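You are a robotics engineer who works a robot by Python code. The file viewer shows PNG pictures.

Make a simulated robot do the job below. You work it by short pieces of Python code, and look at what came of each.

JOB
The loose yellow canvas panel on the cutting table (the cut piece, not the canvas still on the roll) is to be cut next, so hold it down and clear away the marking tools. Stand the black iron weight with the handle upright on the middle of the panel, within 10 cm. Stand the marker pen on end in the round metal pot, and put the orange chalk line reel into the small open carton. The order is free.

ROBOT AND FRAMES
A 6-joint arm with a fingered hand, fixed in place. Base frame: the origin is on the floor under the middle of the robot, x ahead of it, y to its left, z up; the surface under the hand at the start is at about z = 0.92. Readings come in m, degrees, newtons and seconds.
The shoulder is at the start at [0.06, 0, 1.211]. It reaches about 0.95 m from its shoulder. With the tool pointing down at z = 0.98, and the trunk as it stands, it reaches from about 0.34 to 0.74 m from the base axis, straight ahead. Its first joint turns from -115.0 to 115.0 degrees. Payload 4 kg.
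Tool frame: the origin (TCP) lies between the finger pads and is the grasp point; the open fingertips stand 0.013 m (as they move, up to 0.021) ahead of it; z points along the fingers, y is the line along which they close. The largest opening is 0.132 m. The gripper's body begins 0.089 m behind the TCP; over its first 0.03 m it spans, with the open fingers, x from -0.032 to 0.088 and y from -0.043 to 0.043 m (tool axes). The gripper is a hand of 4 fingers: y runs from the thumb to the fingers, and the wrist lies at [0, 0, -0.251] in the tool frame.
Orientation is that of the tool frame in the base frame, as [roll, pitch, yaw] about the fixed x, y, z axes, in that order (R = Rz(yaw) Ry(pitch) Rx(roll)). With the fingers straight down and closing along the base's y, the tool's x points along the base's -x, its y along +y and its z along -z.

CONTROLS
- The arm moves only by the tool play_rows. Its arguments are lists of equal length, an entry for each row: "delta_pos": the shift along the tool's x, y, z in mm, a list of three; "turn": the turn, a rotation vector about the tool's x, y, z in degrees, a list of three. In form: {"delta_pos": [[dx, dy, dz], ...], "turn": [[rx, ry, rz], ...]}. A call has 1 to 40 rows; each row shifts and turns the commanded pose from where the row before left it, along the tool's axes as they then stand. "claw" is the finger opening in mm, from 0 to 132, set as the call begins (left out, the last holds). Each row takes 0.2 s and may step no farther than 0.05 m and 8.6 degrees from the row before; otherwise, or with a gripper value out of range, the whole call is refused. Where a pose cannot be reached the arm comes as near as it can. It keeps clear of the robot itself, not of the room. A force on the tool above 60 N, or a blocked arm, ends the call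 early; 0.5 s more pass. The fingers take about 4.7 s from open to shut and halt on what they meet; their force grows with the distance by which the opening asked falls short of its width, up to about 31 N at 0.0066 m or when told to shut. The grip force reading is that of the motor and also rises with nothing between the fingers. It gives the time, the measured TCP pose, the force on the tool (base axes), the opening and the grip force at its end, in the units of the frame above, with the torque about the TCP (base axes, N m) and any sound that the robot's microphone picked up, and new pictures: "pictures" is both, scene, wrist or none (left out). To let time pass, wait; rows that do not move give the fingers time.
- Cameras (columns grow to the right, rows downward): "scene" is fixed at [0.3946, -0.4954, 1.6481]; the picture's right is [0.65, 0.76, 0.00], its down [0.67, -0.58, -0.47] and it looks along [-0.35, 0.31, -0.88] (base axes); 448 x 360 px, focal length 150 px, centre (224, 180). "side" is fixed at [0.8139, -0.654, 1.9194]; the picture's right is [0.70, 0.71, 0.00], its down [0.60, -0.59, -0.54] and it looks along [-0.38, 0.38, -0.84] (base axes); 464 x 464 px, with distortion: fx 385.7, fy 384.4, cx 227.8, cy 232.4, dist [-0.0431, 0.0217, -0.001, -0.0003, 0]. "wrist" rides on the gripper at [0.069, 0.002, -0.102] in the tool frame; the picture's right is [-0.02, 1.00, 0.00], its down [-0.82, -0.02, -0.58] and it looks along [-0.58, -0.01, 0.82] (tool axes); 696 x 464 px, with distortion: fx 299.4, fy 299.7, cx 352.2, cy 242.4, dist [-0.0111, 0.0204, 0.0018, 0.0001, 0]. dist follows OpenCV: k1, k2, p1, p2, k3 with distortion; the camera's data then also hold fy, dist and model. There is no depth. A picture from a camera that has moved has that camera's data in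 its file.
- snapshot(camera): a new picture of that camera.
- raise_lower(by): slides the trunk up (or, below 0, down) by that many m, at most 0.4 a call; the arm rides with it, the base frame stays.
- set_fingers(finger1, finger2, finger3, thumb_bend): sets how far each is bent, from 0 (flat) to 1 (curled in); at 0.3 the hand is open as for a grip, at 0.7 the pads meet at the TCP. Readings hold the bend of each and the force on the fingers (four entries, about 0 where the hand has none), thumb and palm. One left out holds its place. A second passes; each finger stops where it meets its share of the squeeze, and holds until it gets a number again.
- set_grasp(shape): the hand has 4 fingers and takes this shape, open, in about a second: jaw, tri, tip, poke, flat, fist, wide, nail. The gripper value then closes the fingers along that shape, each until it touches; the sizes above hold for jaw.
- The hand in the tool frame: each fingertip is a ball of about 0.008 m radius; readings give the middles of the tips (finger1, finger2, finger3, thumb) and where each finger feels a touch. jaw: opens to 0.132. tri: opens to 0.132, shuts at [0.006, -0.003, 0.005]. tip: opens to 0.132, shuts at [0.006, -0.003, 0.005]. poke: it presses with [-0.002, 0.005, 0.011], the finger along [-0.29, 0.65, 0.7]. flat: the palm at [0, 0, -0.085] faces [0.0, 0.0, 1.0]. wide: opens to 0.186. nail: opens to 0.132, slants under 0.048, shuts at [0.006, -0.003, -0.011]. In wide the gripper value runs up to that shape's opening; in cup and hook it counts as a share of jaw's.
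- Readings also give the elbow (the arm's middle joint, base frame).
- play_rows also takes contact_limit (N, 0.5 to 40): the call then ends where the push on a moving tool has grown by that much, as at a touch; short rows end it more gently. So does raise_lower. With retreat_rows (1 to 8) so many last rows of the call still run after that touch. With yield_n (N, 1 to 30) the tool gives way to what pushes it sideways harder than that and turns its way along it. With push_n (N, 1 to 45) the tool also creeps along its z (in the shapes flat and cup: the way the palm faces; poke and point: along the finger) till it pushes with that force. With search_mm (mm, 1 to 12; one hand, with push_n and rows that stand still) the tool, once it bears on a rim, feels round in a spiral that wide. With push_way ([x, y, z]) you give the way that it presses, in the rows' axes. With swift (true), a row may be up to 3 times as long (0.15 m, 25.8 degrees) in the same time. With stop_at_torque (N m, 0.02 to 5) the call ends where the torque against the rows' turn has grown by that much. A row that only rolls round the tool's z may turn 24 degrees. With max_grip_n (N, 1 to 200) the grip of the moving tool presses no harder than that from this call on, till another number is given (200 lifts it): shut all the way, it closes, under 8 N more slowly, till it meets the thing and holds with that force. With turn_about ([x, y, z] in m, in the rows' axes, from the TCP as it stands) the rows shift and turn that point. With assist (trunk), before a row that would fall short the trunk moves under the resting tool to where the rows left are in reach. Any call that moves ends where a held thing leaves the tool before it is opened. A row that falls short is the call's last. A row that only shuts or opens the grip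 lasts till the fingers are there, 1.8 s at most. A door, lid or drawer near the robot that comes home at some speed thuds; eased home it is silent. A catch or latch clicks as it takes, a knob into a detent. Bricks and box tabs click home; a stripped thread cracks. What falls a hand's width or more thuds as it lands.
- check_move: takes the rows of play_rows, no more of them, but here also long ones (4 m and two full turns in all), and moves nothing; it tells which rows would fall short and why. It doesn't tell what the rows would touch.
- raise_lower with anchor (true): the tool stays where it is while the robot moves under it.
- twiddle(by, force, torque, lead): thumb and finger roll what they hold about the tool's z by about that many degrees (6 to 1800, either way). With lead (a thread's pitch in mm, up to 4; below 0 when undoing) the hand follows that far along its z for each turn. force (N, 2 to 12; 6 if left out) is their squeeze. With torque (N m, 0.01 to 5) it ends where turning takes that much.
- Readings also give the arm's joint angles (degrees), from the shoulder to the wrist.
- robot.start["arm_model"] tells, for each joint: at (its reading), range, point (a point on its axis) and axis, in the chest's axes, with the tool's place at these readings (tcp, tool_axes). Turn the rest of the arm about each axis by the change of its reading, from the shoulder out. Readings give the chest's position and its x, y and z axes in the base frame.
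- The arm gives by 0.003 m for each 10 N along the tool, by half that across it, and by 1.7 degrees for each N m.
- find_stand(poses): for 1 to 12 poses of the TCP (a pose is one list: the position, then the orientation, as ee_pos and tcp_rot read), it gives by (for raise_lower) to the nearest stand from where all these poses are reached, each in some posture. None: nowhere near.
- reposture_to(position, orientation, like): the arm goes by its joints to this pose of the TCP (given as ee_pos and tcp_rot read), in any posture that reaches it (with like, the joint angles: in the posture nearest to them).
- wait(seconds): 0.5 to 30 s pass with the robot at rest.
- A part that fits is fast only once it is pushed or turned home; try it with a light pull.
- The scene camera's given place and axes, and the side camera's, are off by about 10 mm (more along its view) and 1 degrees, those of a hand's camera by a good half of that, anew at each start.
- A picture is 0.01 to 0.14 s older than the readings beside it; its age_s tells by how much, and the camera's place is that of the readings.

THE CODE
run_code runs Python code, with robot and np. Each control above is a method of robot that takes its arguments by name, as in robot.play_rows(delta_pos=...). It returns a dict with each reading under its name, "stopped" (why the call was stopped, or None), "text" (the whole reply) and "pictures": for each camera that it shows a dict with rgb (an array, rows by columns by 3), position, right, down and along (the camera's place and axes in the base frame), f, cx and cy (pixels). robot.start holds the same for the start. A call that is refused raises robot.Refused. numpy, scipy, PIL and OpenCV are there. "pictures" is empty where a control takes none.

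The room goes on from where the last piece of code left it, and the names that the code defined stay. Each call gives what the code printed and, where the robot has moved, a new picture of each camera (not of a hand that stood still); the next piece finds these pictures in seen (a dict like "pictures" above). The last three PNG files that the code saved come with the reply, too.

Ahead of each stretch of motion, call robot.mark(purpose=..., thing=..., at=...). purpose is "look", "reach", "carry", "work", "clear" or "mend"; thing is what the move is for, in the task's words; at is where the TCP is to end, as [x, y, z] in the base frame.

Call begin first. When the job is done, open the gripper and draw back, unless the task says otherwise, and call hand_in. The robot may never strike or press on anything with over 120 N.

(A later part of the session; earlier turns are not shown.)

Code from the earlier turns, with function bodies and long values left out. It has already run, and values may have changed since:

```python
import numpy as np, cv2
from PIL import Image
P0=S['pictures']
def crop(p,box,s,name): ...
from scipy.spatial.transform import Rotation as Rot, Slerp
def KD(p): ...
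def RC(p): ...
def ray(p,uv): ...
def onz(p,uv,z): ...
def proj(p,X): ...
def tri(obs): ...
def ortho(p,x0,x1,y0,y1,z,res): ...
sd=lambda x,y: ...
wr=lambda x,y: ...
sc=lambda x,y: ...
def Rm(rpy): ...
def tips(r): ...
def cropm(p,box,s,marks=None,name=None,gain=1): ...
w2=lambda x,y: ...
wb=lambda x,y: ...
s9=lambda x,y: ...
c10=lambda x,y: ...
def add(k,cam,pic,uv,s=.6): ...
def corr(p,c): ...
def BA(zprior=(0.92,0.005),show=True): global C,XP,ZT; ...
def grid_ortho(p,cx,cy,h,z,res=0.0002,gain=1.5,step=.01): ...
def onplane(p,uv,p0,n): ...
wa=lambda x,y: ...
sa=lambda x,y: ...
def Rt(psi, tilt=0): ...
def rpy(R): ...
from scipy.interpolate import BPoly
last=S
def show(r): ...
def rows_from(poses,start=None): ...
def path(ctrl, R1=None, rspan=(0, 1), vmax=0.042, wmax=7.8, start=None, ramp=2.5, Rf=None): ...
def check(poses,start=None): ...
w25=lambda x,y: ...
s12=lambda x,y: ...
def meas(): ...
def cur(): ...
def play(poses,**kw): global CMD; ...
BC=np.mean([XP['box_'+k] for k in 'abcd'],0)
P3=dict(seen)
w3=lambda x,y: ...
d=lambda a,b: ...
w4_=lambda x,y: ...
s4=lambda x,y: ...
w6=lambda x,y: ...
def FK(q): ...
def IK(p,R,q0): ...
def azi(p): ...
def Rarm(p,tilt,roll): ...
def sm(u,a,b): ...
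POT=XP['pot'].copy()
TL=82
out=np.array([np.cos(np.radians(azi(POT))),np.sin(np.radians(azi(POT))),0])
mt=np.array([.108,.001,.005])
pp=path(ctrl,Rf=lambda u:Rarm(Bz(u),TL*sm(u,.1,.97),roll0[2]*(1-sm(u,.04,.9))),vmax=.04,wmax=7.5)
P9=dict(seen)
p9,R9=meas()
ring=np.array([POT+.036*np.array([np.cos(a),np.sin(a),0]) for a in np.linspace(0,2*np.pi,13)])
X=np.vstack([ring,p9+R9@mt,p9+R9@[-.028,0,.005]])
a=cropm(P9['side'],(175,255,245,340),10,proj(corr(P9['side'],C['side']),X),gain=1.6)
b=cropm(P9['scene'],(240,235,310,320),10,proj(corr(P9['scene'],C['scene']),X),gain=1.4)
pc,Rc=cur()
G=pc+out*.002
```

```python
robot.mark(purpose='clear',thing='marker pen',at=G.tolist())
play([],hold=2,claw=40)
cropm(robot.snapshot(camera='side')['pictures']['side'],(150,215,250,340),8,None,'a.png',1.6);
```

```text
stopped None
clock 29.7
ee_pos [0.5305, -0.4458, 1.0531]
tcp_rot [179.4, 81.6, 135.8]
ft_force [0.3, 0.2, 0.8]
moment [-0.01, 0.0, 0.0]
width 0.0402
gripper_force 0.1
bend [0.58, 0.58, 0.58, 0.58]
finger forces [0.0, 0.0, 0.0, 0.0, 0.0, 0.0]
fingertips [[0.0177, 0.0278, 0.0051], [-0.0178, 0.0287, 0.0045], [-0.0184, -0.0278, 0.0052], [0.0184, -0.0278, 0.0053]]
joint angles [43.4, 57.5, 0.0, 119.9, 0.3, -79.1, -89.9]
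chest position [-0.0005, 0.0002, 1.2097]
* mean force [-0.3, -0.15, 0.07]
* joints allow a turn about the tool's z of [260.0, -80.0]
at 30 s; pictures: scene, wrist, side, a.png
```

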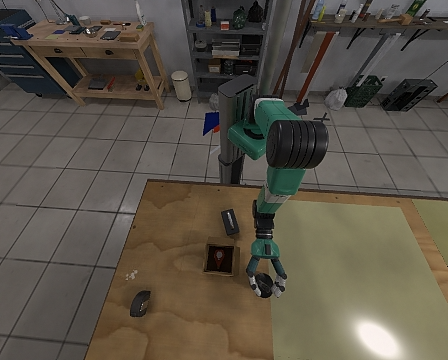

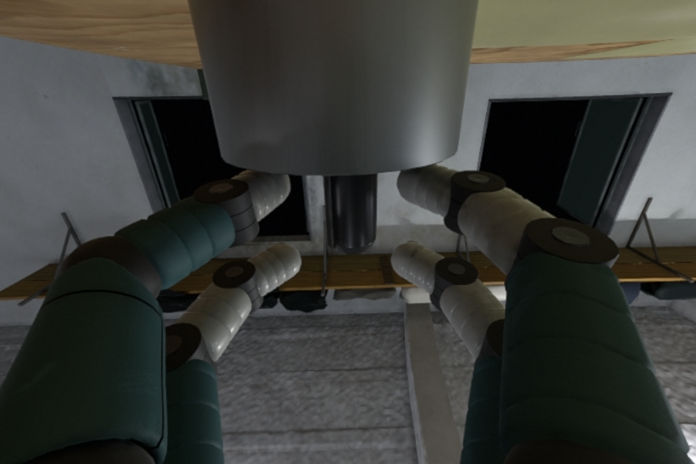

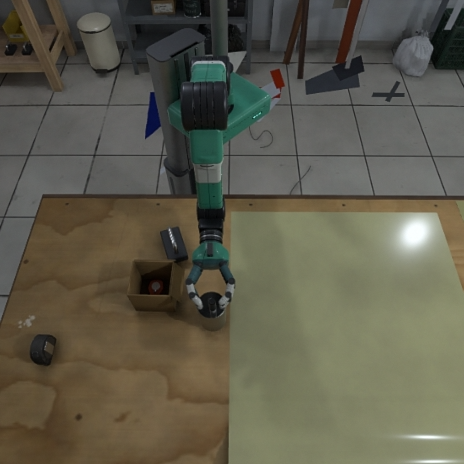

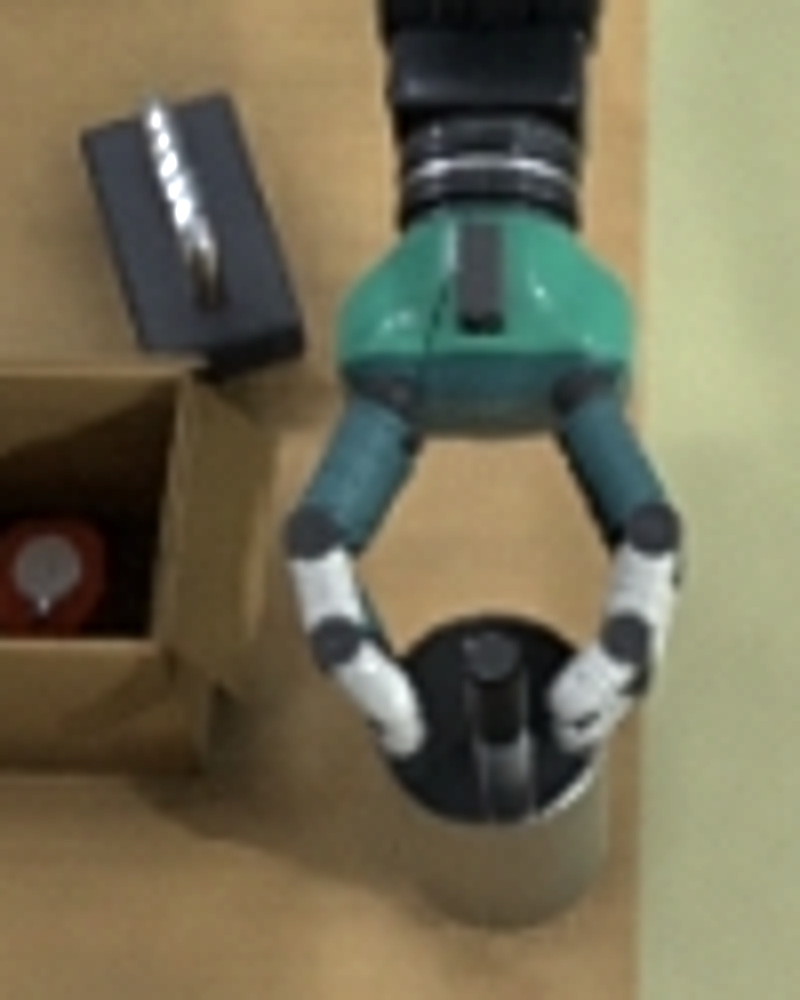

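```python
Q0={k:corr(P0[k],C[k]) for k in P0}; W=Q0['wrist']; Sd=Q0['side']
cs=[tri([(W,wa(*a)),(Sd,sa(*b))])[0] for a,b in [((352,140),(965,215)),((660,275),(1258,140)),((385,780),(1400,595))]]
w4=onz(W,wa(105,662),.942)
WC=(cs[0]+cs[1]+cs[2]+w4)/4; wd=(cs[2]+w4-cs[0]-cs[1]); wd[2]=0; wd/=np.linalg.norm(wd); wn=np.array([-wd[1],wd[0],0]); wpsi=np.degrees(np.arctan2(wd[1],wd[0]))+180; print(WC,wpsi)
for uv in [wa(440,470),wa(380,580),wa(320,690)]: print('bar',onplane(W,uv,WC,wn))
e1=XP['pc2']-XP['pc1']; pw=np.linalg.norm(e1); e1/=pw; e2=np.array([e1[1],-e1[0],0]); print(pw)
for z in [0.94,0.95,0.96,0.97]:
    A=onz(W,wb(118,702),z)-XP['pc1'];B=onz(W,wb(665,955),z)-XP['pc1']; print(z,np.round([A@e1,A@e2,B@e1,B@e2],3))
PC=XP['pc1']+pw/2*e1+.36*e2; print(PC)
Rz=lambda a:Rot.from_euler('z',a,degrees=True).as_matrix(); Rx=lambda a:Rot.from_euler('x',a,degrees=True).as_matrix()
BAR=np.array([WC[0],WC[1],.981])
for lean,yaws in [(25,(70,80,90,100)),(-25,(-60,-78))]:
    Rg=Rt(wpsi)@Rx(lean); print(lean,Rg[:,2]); q=IK(BAR,Rg,[59,45,0,100,0,40,-120]); print(np.round(q))
    for y in yaws: print('  ',y,np.round(IK(np.r_[PC[:2],.982],Rz(y)@Rg,[14,70,0,50,0,40,-160 if y>0 else 0])))
```

```text
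[ 0.2821 -0.3708  0.9442] 154.44170237155697
bar [ 0.2624 -0.3613  0.9829]
bar [ 0.2822 -0.3708  0.9821]
bar [ 0.3029 -0.3807  0.9813]
0.6625664010361255
0.94 [0.01  0.748 0.71  0.75 ]
0.95 [0.003 0.732 0.688 0.734]
0.96 [-0.005  0.716  0.666  0.718]
0.97 [-0.012  0.7    0.644  0.703]
[ 0.7971 -0.1762  0.9204]
25 [-0.1823 -0.3813 -0.9063]
[ 46.  39.  -0. 127. -78.  24. -35.]
   70 [   9.   72.   -0.   42.  -20.   47. -132.]
   80 [  10.   69.    0.   48.  -16.   41. -144.]
   90 [  12.   68.   -0.   51.  -10.   37. -159.]
   100 [  13.   67.    0.   53.   -2.   35. -176.]
-25 [ 0.1823  0.3813 -0.9063]
[  69.   47.   -0.  101.   23.   51. -151.]
   -60 [ 16.  68.  -0.  50.  14.  39. -30.]
   -78 [13. 67.  0. 53. -0. 35.  0.]
at 30 s; pictures: none, as the robot has not moved
```

```python
Rg=Rt(wpsi)@Rx(-25); H=BAR-Rg[:,2]*.05
eu=Rot.from_matrix(Rarm(H,0,0).T@Rg).as_euler('YXZ',degrees=True); print(eu)
pc,Rc=cur()
ctrl=[pc-out*.05+[0,0,.06],pc-out*.16+[0,0,.08],H+[.03,.02,.12],H-Rg[:,2]*.05,H]
Bz=BPoly(np.array([pc]+ctrl)[:,None,:],[0,1])
def Rf(u):
    a=np.clip((u-.04)/.84,0,1); a=.6*a+.4*sm(a,0,1)
    return Rarm(Bz(u),TL+(-eu[0]-TL)*a,0)@Rx(eu[1]*sm(u,.58,1))@Rz(eu[2]*sm(u,.3,1))
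pp=path(ctrl,Rf=Rf,vmax=.035,wmax=8)
q=np.array(last['joint angles'])
HP=np.array([[x,y*s,z] for x in(-.03,.03) for s in(-1,1) for y,z in[(.028,.013),(.052,-.017),(.062,-.05),(.046,-.1)]]+[[.088,0,-.089],[.088,0,-.12]])
def boxdist(X):
    d=X-BC; a=np.maximum(np.abs(d@e1)-.055,0); b=np.maximum(np.abs(d@e2)-.05,0); return np.sqrt(a*a+b*b+np.maximum(X[:,2]-1.031,0)**2).min()
for p,R in pp:
    q=IK(p,R,q); X=p+HP@R.T; print(p,'low %.3f box %.3f'%(X[:,2].min(),boxdist(X)),np.round(q))
check(pp);
```

```text
[ 15.2378 -20.0604 -38.4549]
[ 0.5253 -0.4419  1.061 ] low 0.986 box 0.040 [ 44.  56.  -0. 122.   0. -80. -90.]
[ 0.5123 -0.4302  1.076 ] low 1.007 box 0.046 [ 44.  52.  -0. 126.   0. -76. -90.]
[ 0.4899 -0.4131  1.0932] low 1.038 box 0.060 [ 44.  43.   0. 132.   0. -66. -90.]
[ 0.4673 -0.3996  1.1046] low 1.065 box 0.067 [ 44.  35.   0. 134.   0. -53. -90.]
[ 0.445  -0.3895  1.1123] low 1.080 box 0.073 [ 45.  29.   0. 135.   0. -40. -90.]
[ 0.4231 -0.3823  1.1173] low 1.086 box 0.071 [ 46.  24.   0. 134.   0. -26. -91.]
[ 0.4018 -0.3777  1.1198] low 1.090 box 0.075 [ 48.  21.   0. 131.   0. -13. -92.]
[ 0.3812 -0.3755  1.1201] low 1.092 box 0.083 [ 49.  20.  -0. 128.  -1.  -1. -95.]
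[ 0.3614 -0.3751  1.1183] low 1.092 box 0.091 [ 51.  20.  -0. 124.  -0.  11. -99.]
[ 0.3425 -0.3765  1.1144] low 1.091 box 0.085 [  53.   21.   -0.  120.   -0.   21. -103.]
[ 0.3248 -0.3793  1.1081] low 1.089 box 0.079 [  55.   23.   -0.  115.    1.   31. -109.]
[ 0.3087 -0.383   1.0994] low 1.083 box 0.071 [  59.   26.   -0.  110.    5.   40. -118.]
[ 0.2949 -0.3872  1.0884] low 1.072 box 0.064 [  62.   31.   -0.  105.    9.   48. -126.]
[ 0.2835 -0.3912  1.0746] low 1.054 box 0.059 [  66.   35.   -0.  100.   12.   55. -134.]
[ 0.275  -0.394   1.0567] low 1.033 box 0.053 [  69.   41.   -0.   96.   16.   62. -141.]
[ 0.272  -0.3926  1.0353] low 1.012 box 0.049 [  71.   43.   -0.   97.   20.   60. -148.]
[ 0.273  -0.3898  1.0263] low 1.003 box 0.046 [  71.   44.   -0.   97.   20.   59. -149.]
17 rows: every row is in reach
fingertips at the last pose, as now bent (base frame): [[0.269, -0.356, 1.034], [0.302, -0.372, 1.034], [0.28, -0.418, 1.01], [0.246, -0.402, 1.01]]
at 31 s; pictures: scene, wrist, side
```

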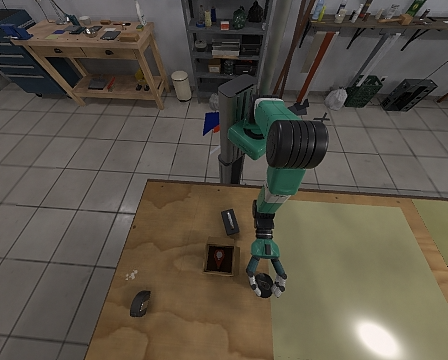

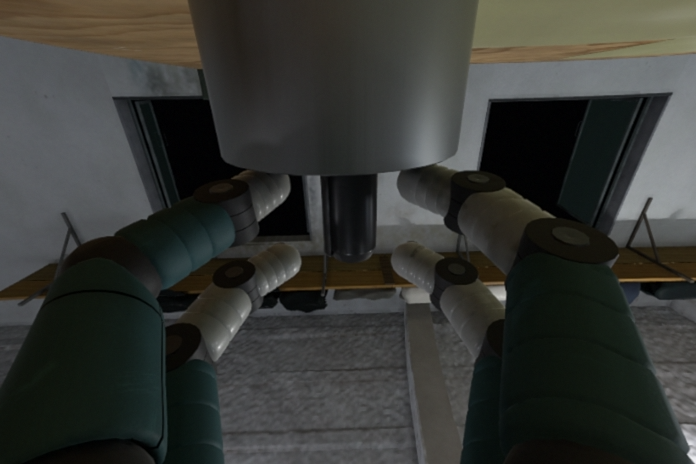

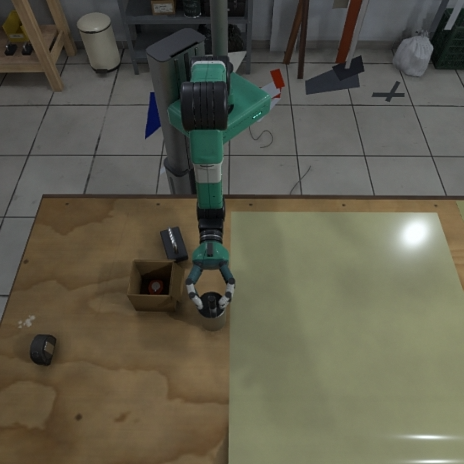

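```python
robot.mark(purpose='reach',thing='black iron weight',at=BAR.tolist())
play(pp);
```

```text
stopped None
clock 34.4
ee_pos [0.2728, -0.3887, 1.0265]
tcp_rot [155.0, -0.3, 154.4]
ft_force [0.5, -0.5, 0.0]
moment [0.04, 0.02, -0.01]
width 0.0402
gripper_force 0.1
bend [0.58, 0.58, 0.58, 0.58]
finger forces [0.0, 0.1, 0.0, 0.0, 0.0, 0.1]
fingertips [[0.0177, 0.0278, 0.0051], [-0.0178, 0.0287, 0.0045], [-0.0184, -0.0278, 0.0052], [0.0184, -0.0278, 0.0053]]
joint angles [70.8, 43.9, 0.0, 97.6, 20.2, 58.6, -148.7]
chest position [-0.0005, 0.0002, 1.2098]
* joints allow a turn about the tool's z of [320.0, -20.0]
at 34 s; pictures: scene, wrist, side
```

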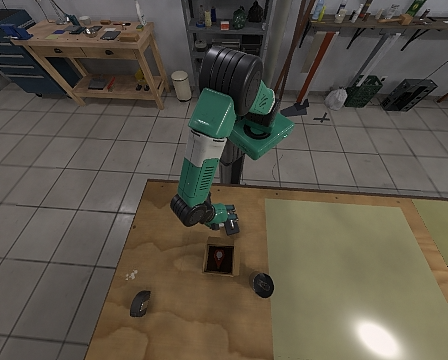

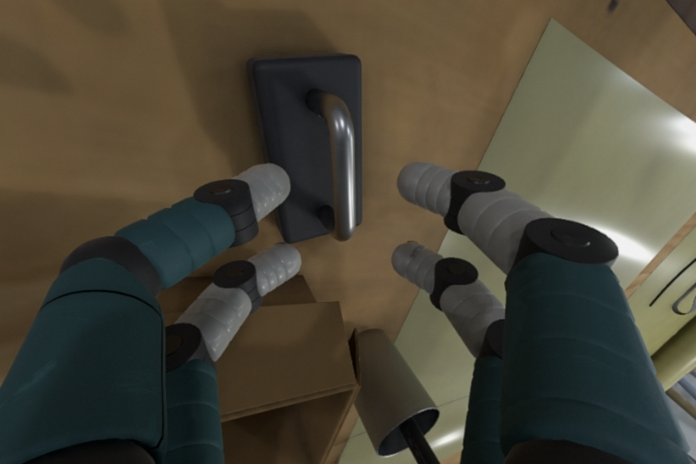

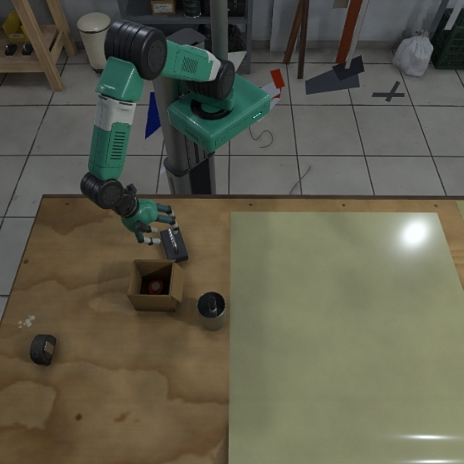

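```python
P10=dict(seen); r10=last; W10=corr(P10['wrist'],C['wrist']); p10,R10=meas()
cropm(P10['wrist'],(220,40,400,260),5,proj(W10,np.vstack([BAR,BAR+wd*.018,BAR-wd*.018]+cs+[w4,WC])),'a.png',2.2)
print(proj(W10,np.vstack([XP['pc1'],XP['screw3']])))
cropm(P10['wrist'],(520,0,696,100),6,proj(W10,np.vstack([XP['pc1'],XP['screw3']])),'b.png',1.5);
```

```text
[[550.0084  18.0371]
 [611.2029   3.7352]]
at 34 s; pictures: a.png, b.png
```

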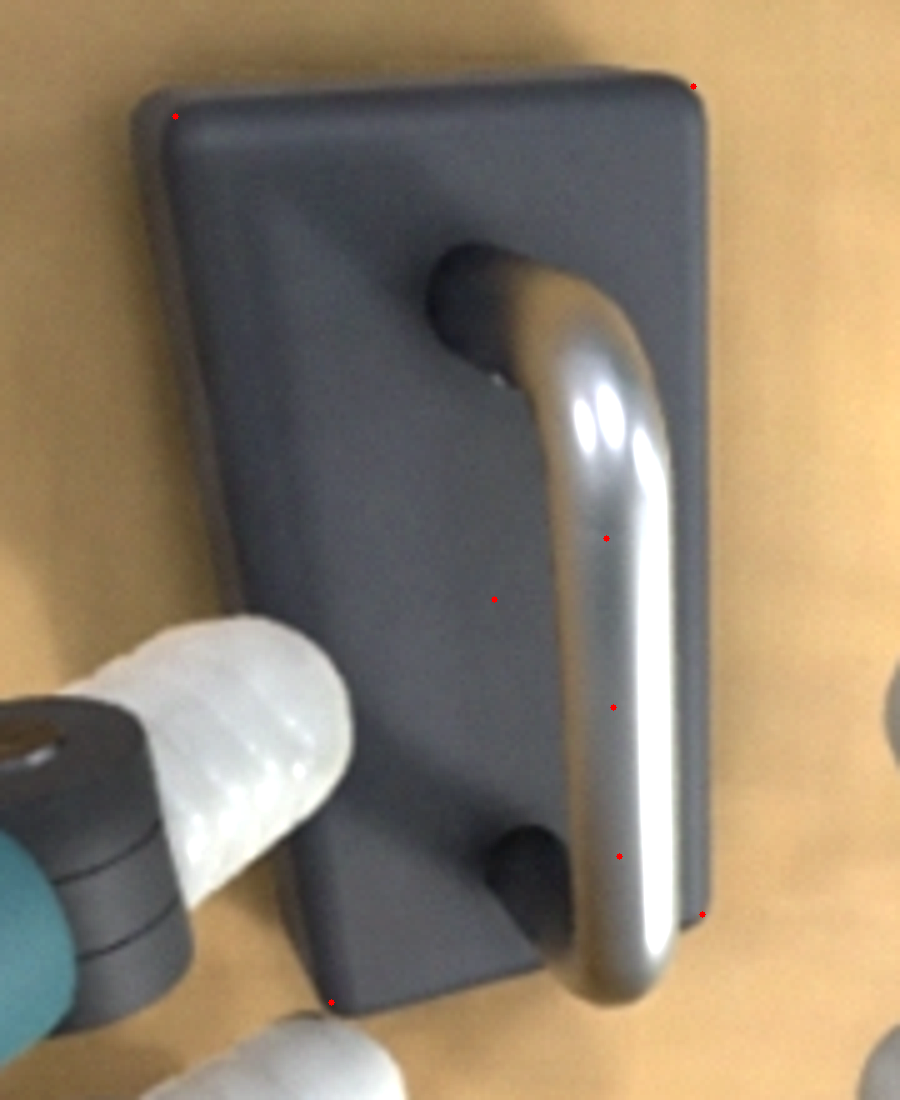

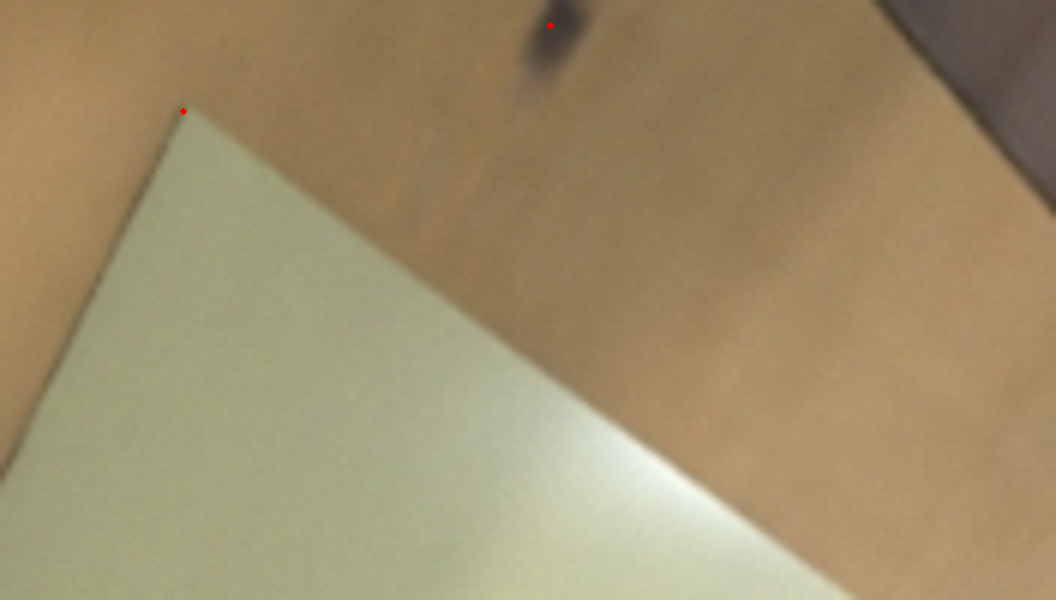

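```python
w10=lambda x,y:(220+x/5-.5,40+y/5-.5)
bz=[onplane(W10,w10(*uv),WC,wn) for uv in[(613,538),(621,707),(625,850)]]; print(bz)
BAR[2]=np.mean([b[2] for b in bz])
G=BAR-Rg[:,2]*.0025
robot.mark(purpose='reach',thing='black iron weight',at=G.tolist())
r=play(path([G],Rg,vmax=.02),claw=28)
if not r['stopped'] and max(r['finger forces'])<1:
    play([],hold=2,claw=0,max_grip_n=200)
```

```text
[array([ 0.2654, -0.3628,  0.9826]), array([ 0.2813, -0.3704,  0.9831]), array([ 0.2969, -0.3778,  0.9827])]
stopped None
clock 35.9
ee_pos [0.2809, -0.3712, 0.9861]
tcp_rot [155.1, -0.4, 154.2]
ft_force [0.0, -0.4, -0.9]
moment [-0.03, -0.03, -0.02]
width 0.0284
gripper_force 0.1
bend [0.62, 0.62, 0.61, 0.61]
finger forces [0.0, 0.0, 0.0, 0.0, 0.1, 0.1]
fingertips [[0.0185, 0.022, 0.0049], [-0.0184, 0.0214, 0.0054], [-0.018, -0.0223, 0.0051], [0.0198, -0.0223, 0.0044]]
joint angles [69.2, 46.9, 0.0, 101.5, 22.5, 51.8, -150.7]
chest position [-0.0005, 0.0002, 1.2098]
* joints allow a turn about the tool's z of [320.0, -20.0]
stopped None
clock 37.9
ee_pos [0.2817, -0.3696, 0.9813]
tcp_rot [154.8, -0.4, 154.3]
ft_force [0.8, 0.2, -8.6]
moment [0.15, -0.05, 0.01]
width 0.0057
gripper_force 3.3
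bend [0.74, 0.74, 0.7, 0.68]
finger forces [0.0, 0.0, 0.0, 0.0, 0.0, 0.1]
fingertips [[0.0183, 0.0007, 0.0015], [-0.0176, 0.0015, 0.0015], [-0.018, -0.0084, 0.0042], [0.0189, -0.0075, 0.0039]]
joint angles [69.2, 47.4, 0.0, 101.5, 22.8, 51.5, -151.0]
chest position [0.0007, -0.0008, 1.2103]
* mean force [-0.1, 0.05, -1.93]
* joints allow a turn about the tool's z of [320.0, -20.0]
at 38 s; pictures: scene, wrist, side
```

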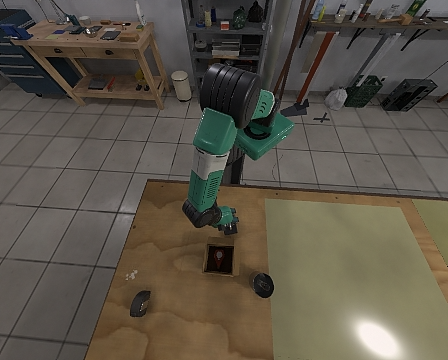

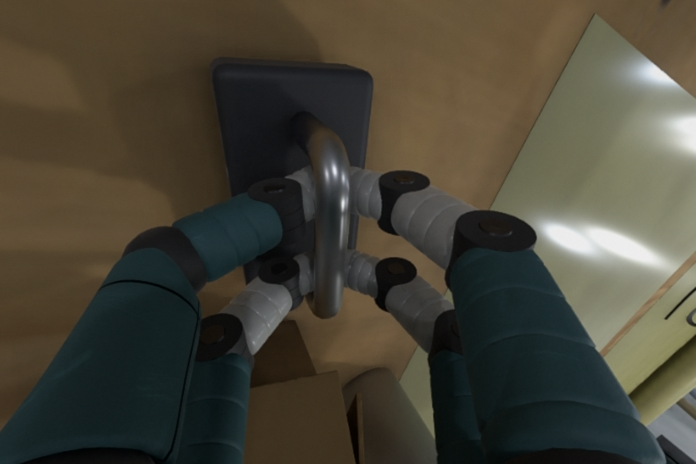

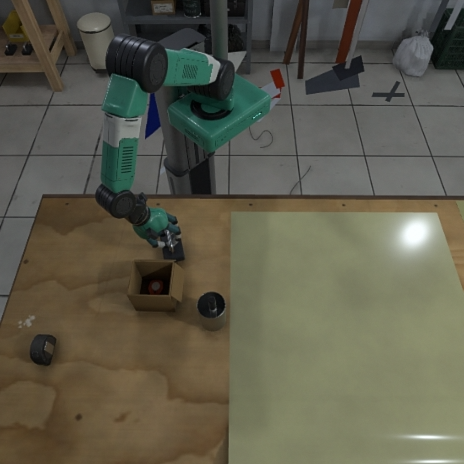

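```python
last=robot.wait(seconds=.5); show(last)
P11={k:robot.snapshot(camera=k)['pictures'][k] for k in['wrist','side']}
cropm(P11['wrist'],(170,40,500,340),3.5,proj(corr(P11['wrist'],C['wrist']),np.vstack([BAR,tips(last)]+cs+[w4])),'a.png',2.2)
cropm(P11['side'],(120,195,200,275),11,None,'b.png',1.6);
```

```text
stopped None
clock 38.4
ee_pos [0.282, -0.3698, 0.9813]
tcp_rot [154.8, -0.4, 154.3]
ft_force [-0.3, 0.5, -8.3]
moment [0.09, -0.08, 0.01]
width 0.0025
gripper_force 30.6
bend [0.73, 0.74, 0.69, 0.68]
finger forces [10.5, 0.1, 0.1, 0.1, 13.2, 0.0]
fingertips [[0.0185, 0.0009, 0.003], [-0.0189, 0.0007, 0.0021], [-0.0181, -0.0094, 0.0054], [0.0181, -0.0105, 0.005]]
joint angles [69.2, 47.4, 0.0, 101.5, 22.8, 51.5, -151.0]
chest position [0.0009, -0.0009, 1.2104]
* mean force [-0.03, 0.09, -8.57]
* touch [[0.0188, -0.002, 0.0005], None, None, [0.0178, -0.008, -0.0022]]
at 38 s; pictures: scene, wrist, side, a.png, b.png
```

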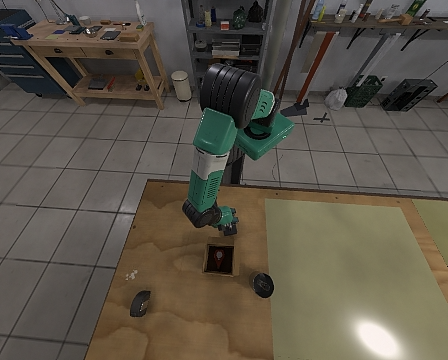

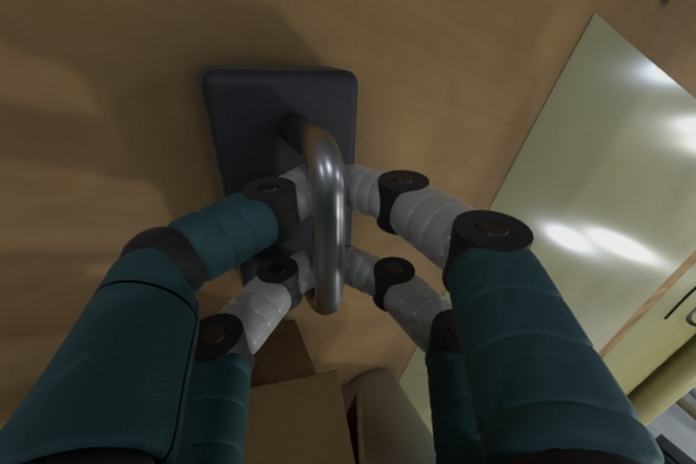

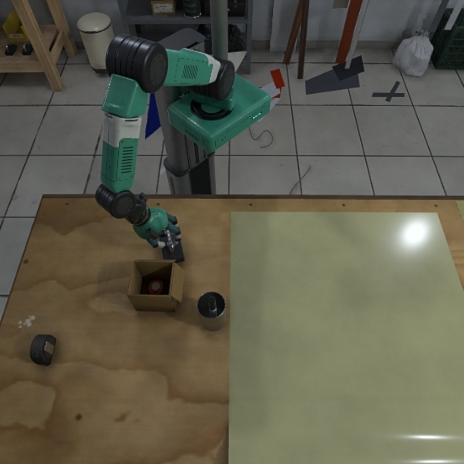

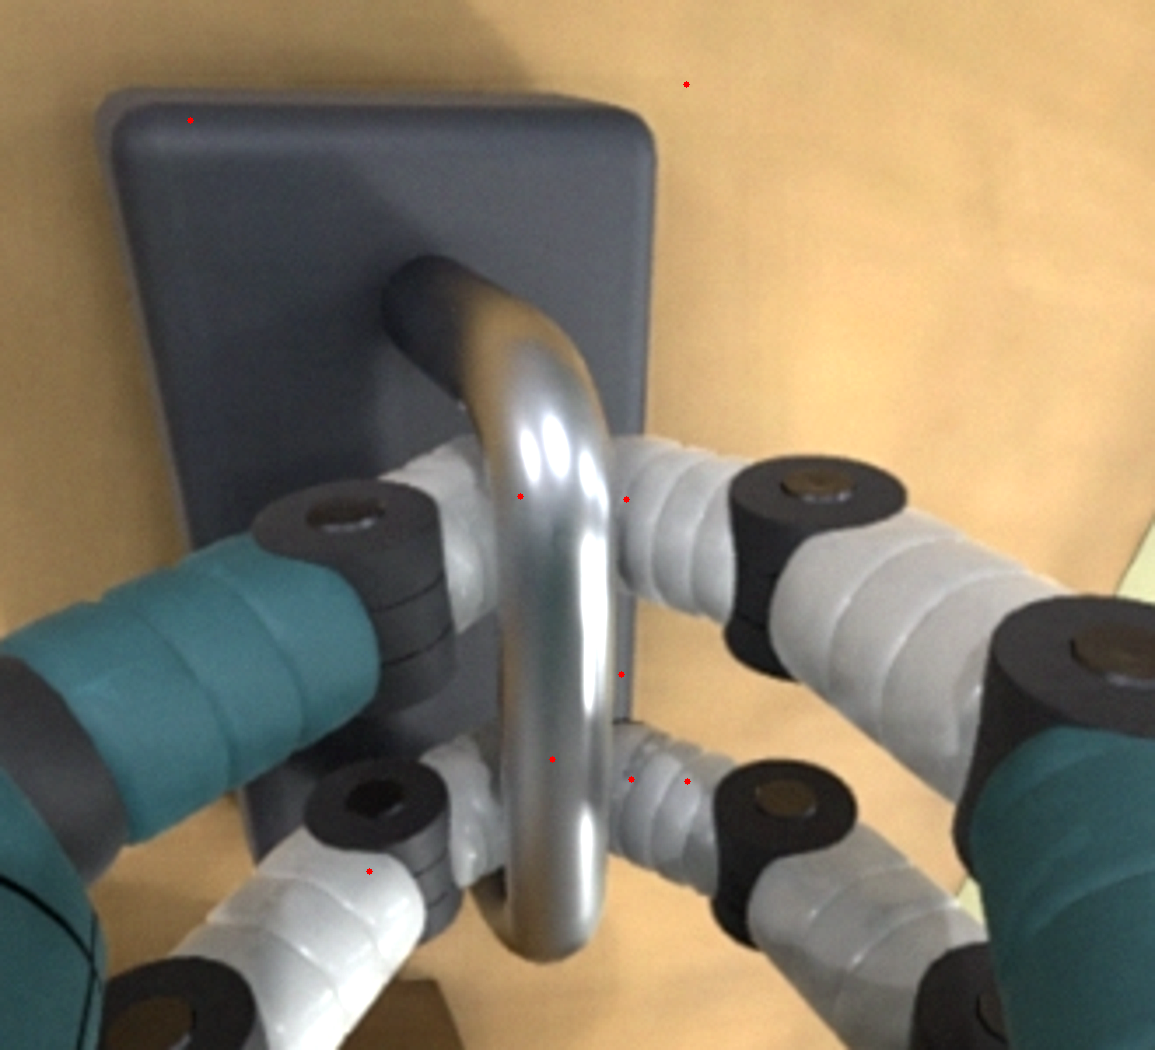

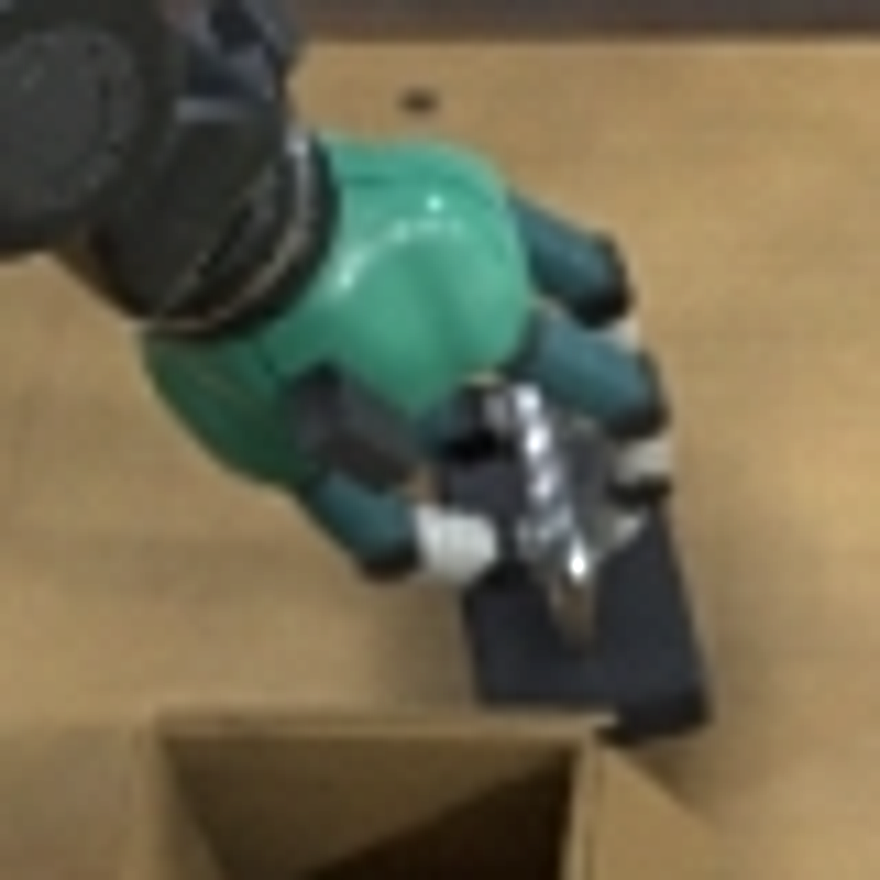

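```python
W3=corr(P3['wrist'],C['wrist'])
fa=tri([(W,wr(555,583)),(W3,(231,15))]); fb=tri([(W,wr(746,730)),(W3,(446,13))]); fc=tri([(W,wr(747,800)),(Sd,sd(866,397))]); print(fa,fb,fc)
A,B_,C_=XP['box_a'],XP['box_b'],XP['box_c']; ts=np.linspace(0,1,12)
OB=np.array([a+(b-a)*t+o*s for a,b,o in[(A,B_,fb[0]-B_),(B_,C_,fc[0]-B_),(A,B_,np.array([0,0,-.1])),(B_,C_,np.array([0,0,-.1]))] for t in ts for s in ts]+[r_+[0,0,dz] for r_ in ring for dz in(-.06,-.03,0,.04)])
pc,Rc=cur(); yaw=-78; Rd=Rz(yaw)@Rc
boff=np.array([0,-.005,-.008])
D=PC-Rd@boff; D[2]=pc[2]+.022
ctrl=[pc+[-.005,.01,.06],pc+[.0,.14,.05],pc+[.2,.17,.045],D+[-.05,0,.03],D]
pp=path(ctrl,Rd,rspan=(.25,.97),vmax=.032,wmax=6,ramp=4.5)
WP=np.array([wd*a+wn*b+[0,0,c] for a in np.linspace(-.057,.057,7) for b in(-.03,0,.03) for c in(-.066,-.042)])@Rc+boff
q=np.array(last['joint angles'])
from scipy.spatial.distance import cdist
for p,R in pp:
    q=IK(p,R,q); X=p+WP@R.T; print(p,'low %.3f w %.3f hand %.3f'%(X[:,2].min(),cdist(X,OB).min(),cdist(p+HP@R.T,OB).min()),np.round(q))
check(pp);
```

```text
(array([ 0.2733, -0.4914,  0.9874]), [array([-0.6,  0. ]), array([ 1.3, -1.7])]) (array([ 0.3456, -0.4167,  0.9877]), [array([0.1, 0.1]), array([-0.4,  0.1])]) (array([ 0.3859, -0.418 ,  0.9849]), [array([0.2, 0.1]), array([-0.1,  0.1])])
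[ 0.2813 -0.3706  0.9897] low 0.929 w 0.038 hand 0.032 [  69.   46.    0.  102.   23.   52. -151.]
[ 0.2809 -0.3653  1.    ] low 0.939 w 0.030 hand 0.037 [  69.   45.   -0.  103.   23.   52. -151.]
[ 0.283  -0.3518  1.0123] low 0.951 w 0.028 hand 0.048 [  68.   42.   -0.  106.   23.   52. -150.]
[ 0.2922 -0.3305  1.022 ] low 0.961 w 0.033 hand 0.059 [  66.   40.   -0.  109.   24.   51. -150.]
[ 0.3105 -0.3065  1.028 ] low 0.967 w 0.051 hand 0.067 [  63.   38.   -0.  112.   26.   49. -148.]
[ 0.3336 -0.2863  1.0308] low 0.970 w 0.073 hand 0.078 [  60.   36.    0.  115.   30.   47. -145.]
[ 0.3594 -0.2695  1.0322] low 0.971 w 0.086 hand 0.088 [  56.   35.    0.  116.   34.   44. -141.]
[ 0.3868 -0.2555  1.0328] low 0.972 w 0.101 hand 0.101 [  52.   35.    0.  117.   38.   41. -137.]
[ 0.4152 -0.2436  1.033 ] low 0.972 w 0.117 hand 0.116 [  49.   35.    0.  117.   43.   38. -132.]
[ 0.4441 -0.2335  1.0329] low 0.972 w 0.122 hand 0.131 [  45.   35.    0.  117.   47.   35. -126.]
[ 0.4733 -0.2248  1.0326] low 0.972 w 0.122 hand 0.142 [  41.   35.    0.  116.   50.   32. -120.]
[ 0.5031 -0.2172  1.0321] low 0.971 w 0.123 hand 0.142 [  37.   36.    0.  114.   52.   29. -113.]
[ 0.5331 -0.2105  1.0315] low 0.971 w 0.128 hand 0.146 [  34.   37.    0.  112.   53.   26. -105.]
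[ 0.5634 -0.2046  1.0308] low 0.970 w 0.136 hand 0.151 [ 30.  39.   0. 109.  51.  24. -94.]
[ 0.5938 -0.1994  1.03  ] low 0.969 w 0.149 hand 0.160 [ 27.  40.   0. 105.  47.  22. -82.]
[ 0.6243 -0.1948  1.0289] low 0.968 w 0.162 hand 0.173 [ 24.  43.   0. 100.  40.  20. -67.]
[ 0.6548 -0.1907  1.0276] low 0.967 w 0.178 hand 0.189 [ 22.  45.   0.  95.  30.  20. -51.]
[ 0.6854 -0.1872  1.0259] low 0.965 w 0.196 hand 0.206 [ 19.  48.   0.  88.  20.  21. -35.]
[ 0.716  -0.184   1.0237] low 0.963 w 0.216 hand 0.225 [ 17.  51.   0.  81.  11.  24. -20.]
[ 0.7465 -0.1814  1.0207] low 0.960 w 0.237 hand 0.245 [16. 55.  0. 72.  5. 28. -9.]
[ 0.7715 -0.1795  1.017 ] low 0.956 w 0.255 hand 0.261 [14. 59.  0. 64.  2. 32. -3.]
[ 0.7896 -0.1785  1.013 ] low 0.952 w 0.269 hand 0.273 [14. 63.  0. 56.  0. 36. -0.]
[ 0.8006 -0.1781  1.0092] low 0.948 w 0.277 hand 0.280 [13. 65.  0. 52. -0. 38.  0.]
[ 0.8048 -0.1781  1.0071] low 0.946 w 0.280 hand 0.282 [13. 66.  0. 49. -0. 39.  0.]
24 rows: every row is in reach
fingertips at the last pose, as now bent (base frame): [[0.812, -0.161, 1.004], [0.803, -0.196, 1.005], [0.795, -0.194, 0.997], [0.803, -0.159, 0.997]]
at 38 s; pictures: scene, wrist, side
```

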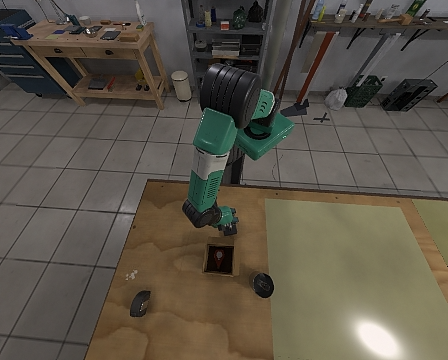

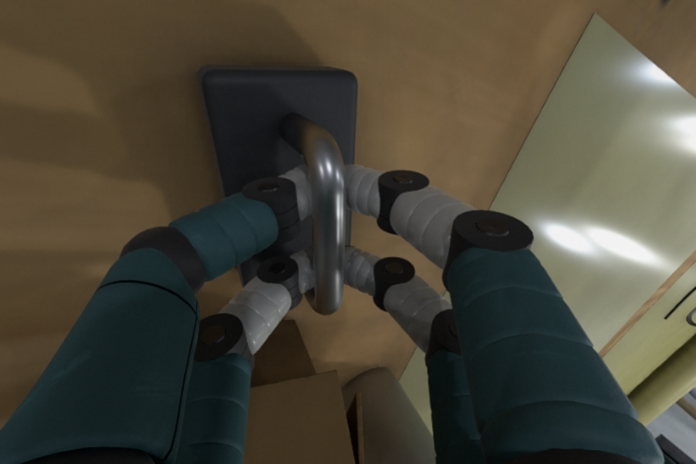

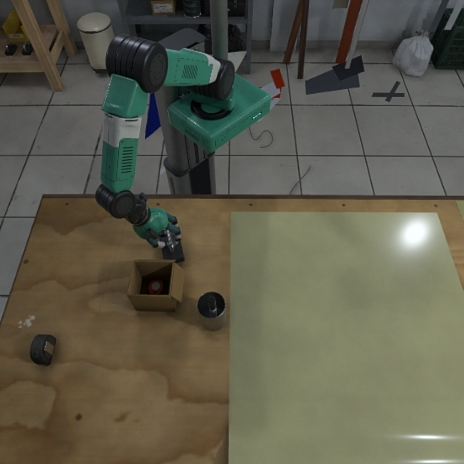

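```python
pp2=path(ctrl,Rd,rspan=(.12,.92),vmax=.032,wmax=6,ramp=4.5)
cl=min(min(cdist(p+WP@R.T,OB).min(),cdist(p+HP@R.T,OB).min()) for p,R in pp2); print(cl)
if cl>.024 and 'every row is in reach' in check(pp2): pp=pp2
robot.mark(purpose='carry',thing='black iron weight',at=[D[0],D[1],.976])
play(pp);
```

```text
0.02757602343015369
24 rows: every row is in reach
fingertips at the last pose, as now bent (base frame): [[0.812, -0.161, 1.004], [0.803, -0.196, 1.005], [0.795, -0.194, 0.997], [0.802, -0.159, 0.997]]
stopped None
clock 43.9
ee_pos [0.8056, -0.1784, 1.0059]
tcp_rot [155.0, 0.2, 76.5]
ft_force [-0.2, 0.0, -15.0]
moment [-0.01, -0.16, 0.03]
width 0.0025
gripper_force 31.1
bend [0.74, 0.75, 0.69, 0.68]
finger forces [0.1, 0.1, 0.0, 0.0, 0.0, 0.0]
fingertips [[0.018, -0.0008, 0.0024], [-0.0187, -0.0003, 0.0012], [-0.0181, -0.0094, 0.0054], [0.0186, -0.0104, 0.0041]]
joint angles [13.4, 66.6, 0.0, 49.3, -0.2, 39.0, 0.1]
chest position [0.0003, 0.0003, 1.2102]
* joints allow a turn about the tool's z of [170.0, -170.0]
at 44 s; pictures: scene, wrist, side
```

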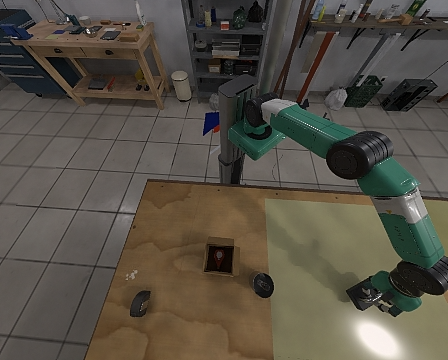

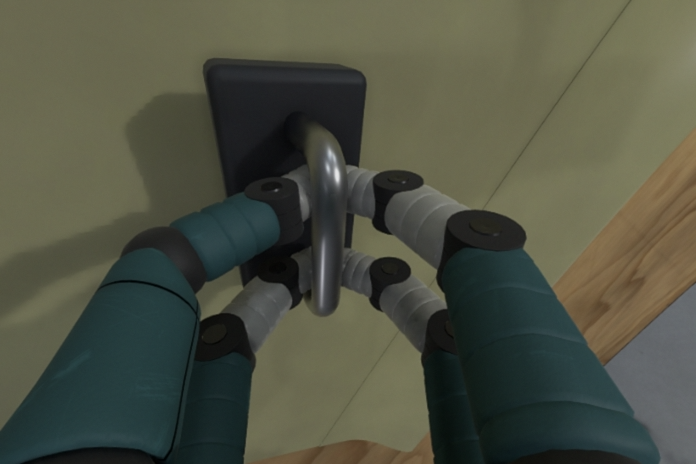

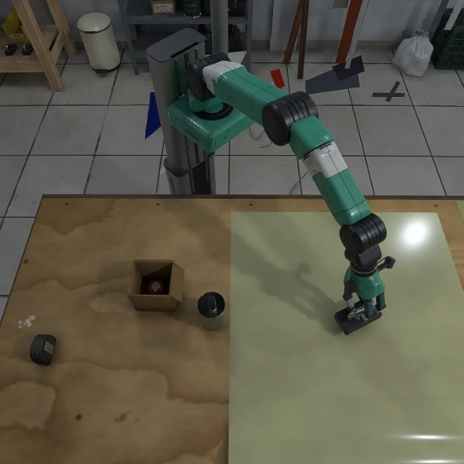

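```python
P12=dict(seen)
pc,Rc=cur(); G=pc.copy(); G[2]=.9755
play(path([G],vmax=.007),hold=2);
```

```text
stopped None
clock 45.8
ee_pos [0.8072, -0.1781, 0.9769]
tcp_rot [155.2, 0.0, 76.5]
ft_force [1.2, -0.4, -6.8]
moment [-0.07, 0.0, 0.03]
width 0.0025
gripper_force 31.2
bend [0.74, 0.75, 0.69, 0.68]
finger forces [0.1, 0.1, 0.0, 0.1, 0.0, 0.1]
fingertips [[0.018, -0.0008, 0.0024], [-0.0187, -0.0003, 0.0012], [-0.018, -0.0091, 0.0055], [0.0186, -0.0104, 0.0041]]
joint angles [13.4, 69.6, 0.0, 48.0, -0.1, 37.6, 0.1]
chest position [0.0008, -0.0007, 1.2102]
* mean force [0.6, 0.11, -7.72]
* joints allow a turn about the tool's z of [170.0, -170.0]
at 46 s; pictures: scene, wrist, side
```

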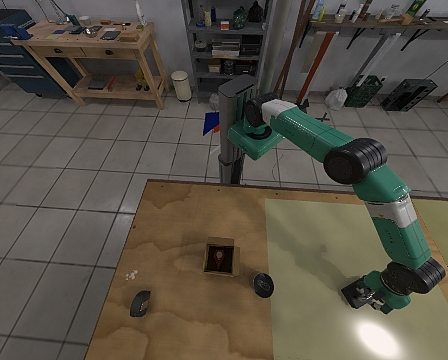

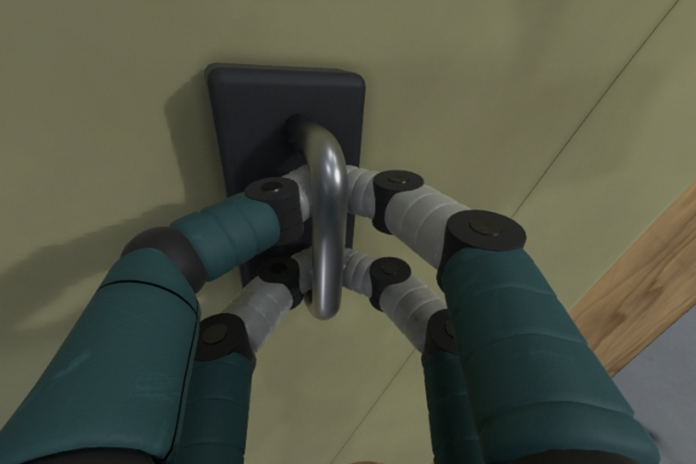

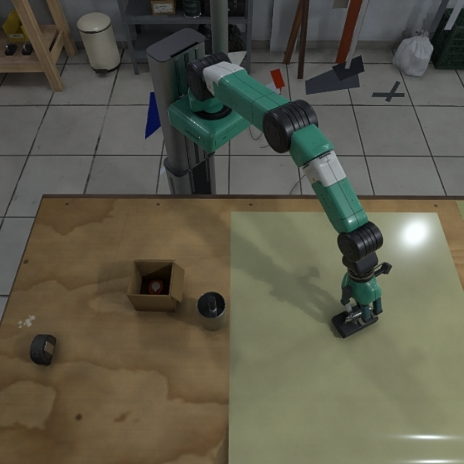

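```python
pc,Rc=cur()
r=play([(pc+[0,0,-.0022],Rc),(pc+[0,0,-.0042],Rc)],hold=2)
if abs(r['mean force'][2])<2.5:
    robot.mark(purpose='clear',thing='black iron weight',at=cur()[0].tolist())
    play([],hold=1,claw=44)
```

```text
stopped None
clock 46.7
ee_pos [0.806, -0.1778, 0.9744]
tcp_rot [155.3, -0.1, 76.5]
ft_force [0.4, 0.5, -1.8]
moment [-0.05, -0.01, -0.01]
width 0.0027
gripper_force 31.4
bend [0.74, 0.75, 0.69, 0.68]
finger forces [0.1, 0.0, 0.0, 0.1, 0.1, 0.0]
fingertips [[0.0182, 0.0002, 0.0016], [-0.0177, -0.0028, 0.0015], [-0.018, -0.0091, 0.0055], [0.0184, -0.0094, 0.0046]]
joint angles [13.4, 70.0, 0.0, 47.6, 0.0, 37.7, 0.1]
chest position [0.0004, 0.0002, 1.2104]
* mean force [0.25, 0.25, -3.25]
* joints allow a turn about the tool's z of [170.0, -170.0]
at 47 s; pictures: scene, wrist, side
```

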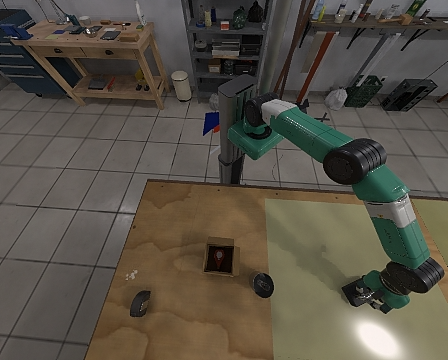

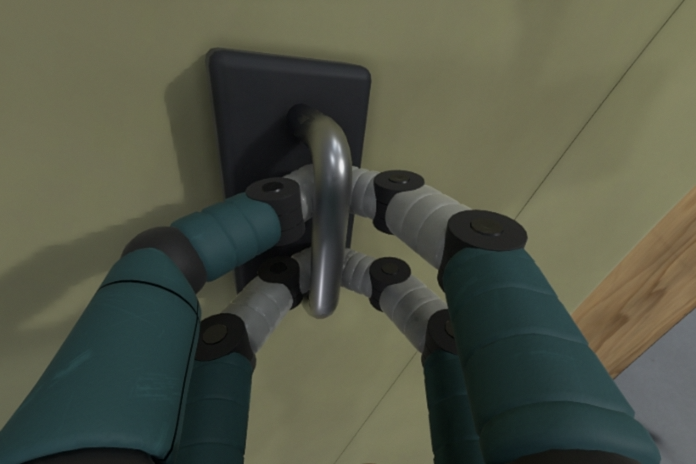

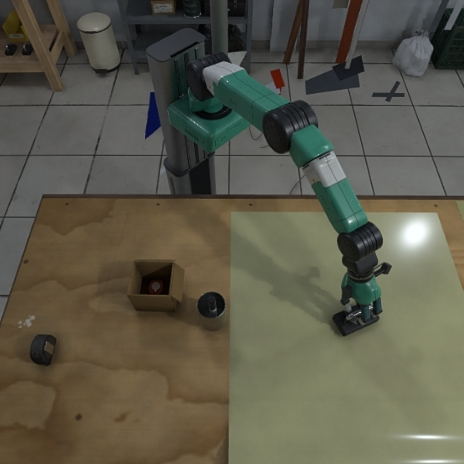

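```python
pc,Rc=cur(); E=pc-Rc[:,2]*.17
robot.mark(purpose='clear',thing='black iron weight',at=E.tolist())
r=play([],hold=1,claw=38)
if r['width']>.033 and max(r['finger forces'])<1.5 and np.linalg.norm(r['ft_force'])<2.5:
    play(path([E],vmax=.035),claw=60)
```

```text
stopped None
clock 48.5
ee_pos [0.8059, -0.1777, 0.9744]
tcp_rot [155.4, -0.1, 76.5]
ft_force [0.9, 0.6, 0.1]
moment [-0.03, -0.04, 0.03]
width 0.0368
gripper_force 0.1
bend [0.58, 0.58, 0.58, 0.59]
finger forces [0.1, 0.0, 0.1, 0.0, 0.2, 0.1]
fingertips [[0.0182, 0.027, 0.0054], [-0.0183, 0.0278, 0.005], [-0.0176, -0.0273, 0.0045], [0.0189, -0.027, 0.0053]]
joint angles [13.4, 70.0, 0.0, 47.5, 0.1, 37.9, 0.0]
chest position [0.0003, 0.0002, 1.2103]
* mean force [-0.03, 0.58, -1.09]
* joints allow a turn about the tool's z of [170.0, -170.0]
stopped None
clock 50.3
ee_pos [0.7358, -0.1614, 1.1258]
tcp_rot [155.1, -0.2, 76.5]
ft_force [-0.5, -0.4, 0.3]
moment [-0.01, -0.02, 0.03]
width 0.0597
gripper_force 0.0
bend [0.52, 0.52, 0.52, 0.52]
finger forces [0.0, 0.0, 0.0, 0.0, 0.0, 0.0]
fingertips [[0.018, 0.0379, 0.0055], [-0.0174, 0.0385, 0.006], [-0.0182, -0.0373, 0.0059], [0.0189, -0.0383, 0.0053]]
joint angles [13.5, 45.8, 0.0, 70.9, 0.2, 38.4, -0.1]
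chest position [0.0002, 0.0003, 1.2103]
* joints allow a turn about the tool's z of [170.0, -170.0]
at 50 s; pictures: scene, wrist, side
```

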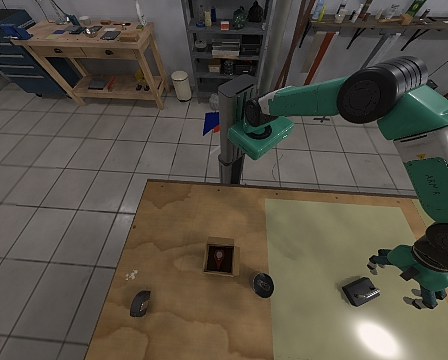

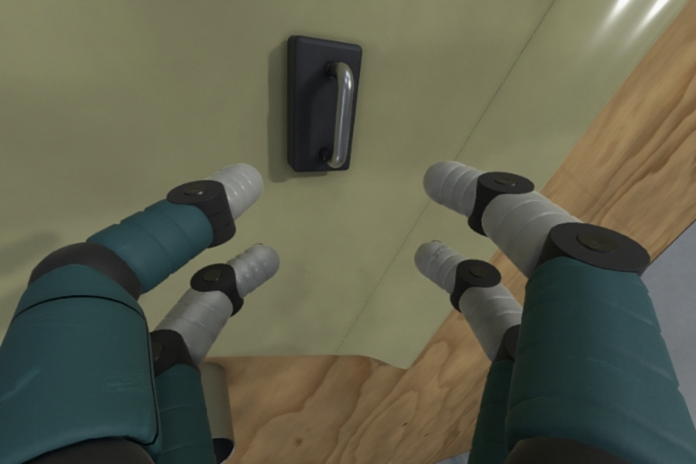

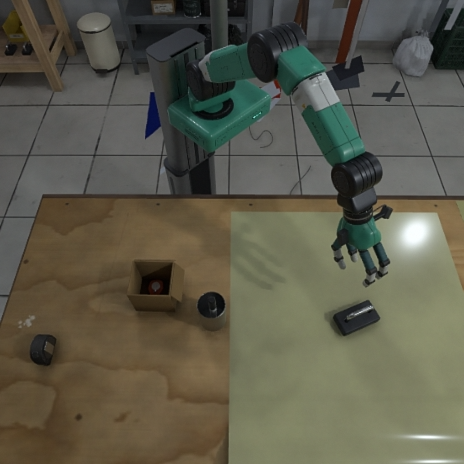

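```python
PF={k:robot.snapshot(camera=k)['pictures'][k] for k in['wrist','side','scene']}; QF={k:corr(PF[k],C[k]) for k in PF}
X,res=tri([(W,wb(118,702)),(QF['wrist'],(408,368))]); L=(X-XP['pc1'])@e2; print('far corner',X,res,L)
mid=XP['pc1']+pw/2*e1+L/2*e2
wc=np.mean([onz(QF['wrist'],uv,.944) for uv in[(296,36),(362,45),(349,169),(295,171)]],0); print(mid,wc,np.linalg.norm((mid-wc)[:2]))
a=cropm(P0['side'],(15,235,245,375),5,gain=1.6); b=cropm(PF['side'],(15,235,245,375),5,gain=1.6)
Image.fromarray(np.vstack([a,b])).save('a.png')
cropm(PF['scene'],(190,225,290,310),9,None,'b.png',1.8)
Image.fromarray(d(PF['side'],P0['side'])).resize((928,928)).save('c.png')
```

```text
far corner [ 0.8116 -0.6657  0.9602] [array([-0.1,  0.2]), array([-0.2, -0.1])] 0.716435509450398
[ 0.7959 -0.1749  0.9204] [ 0.7969 -0.1722  0.944 ] 0.002918733482092606
at 50 s; pictures: a.png, b.png, c.png
```

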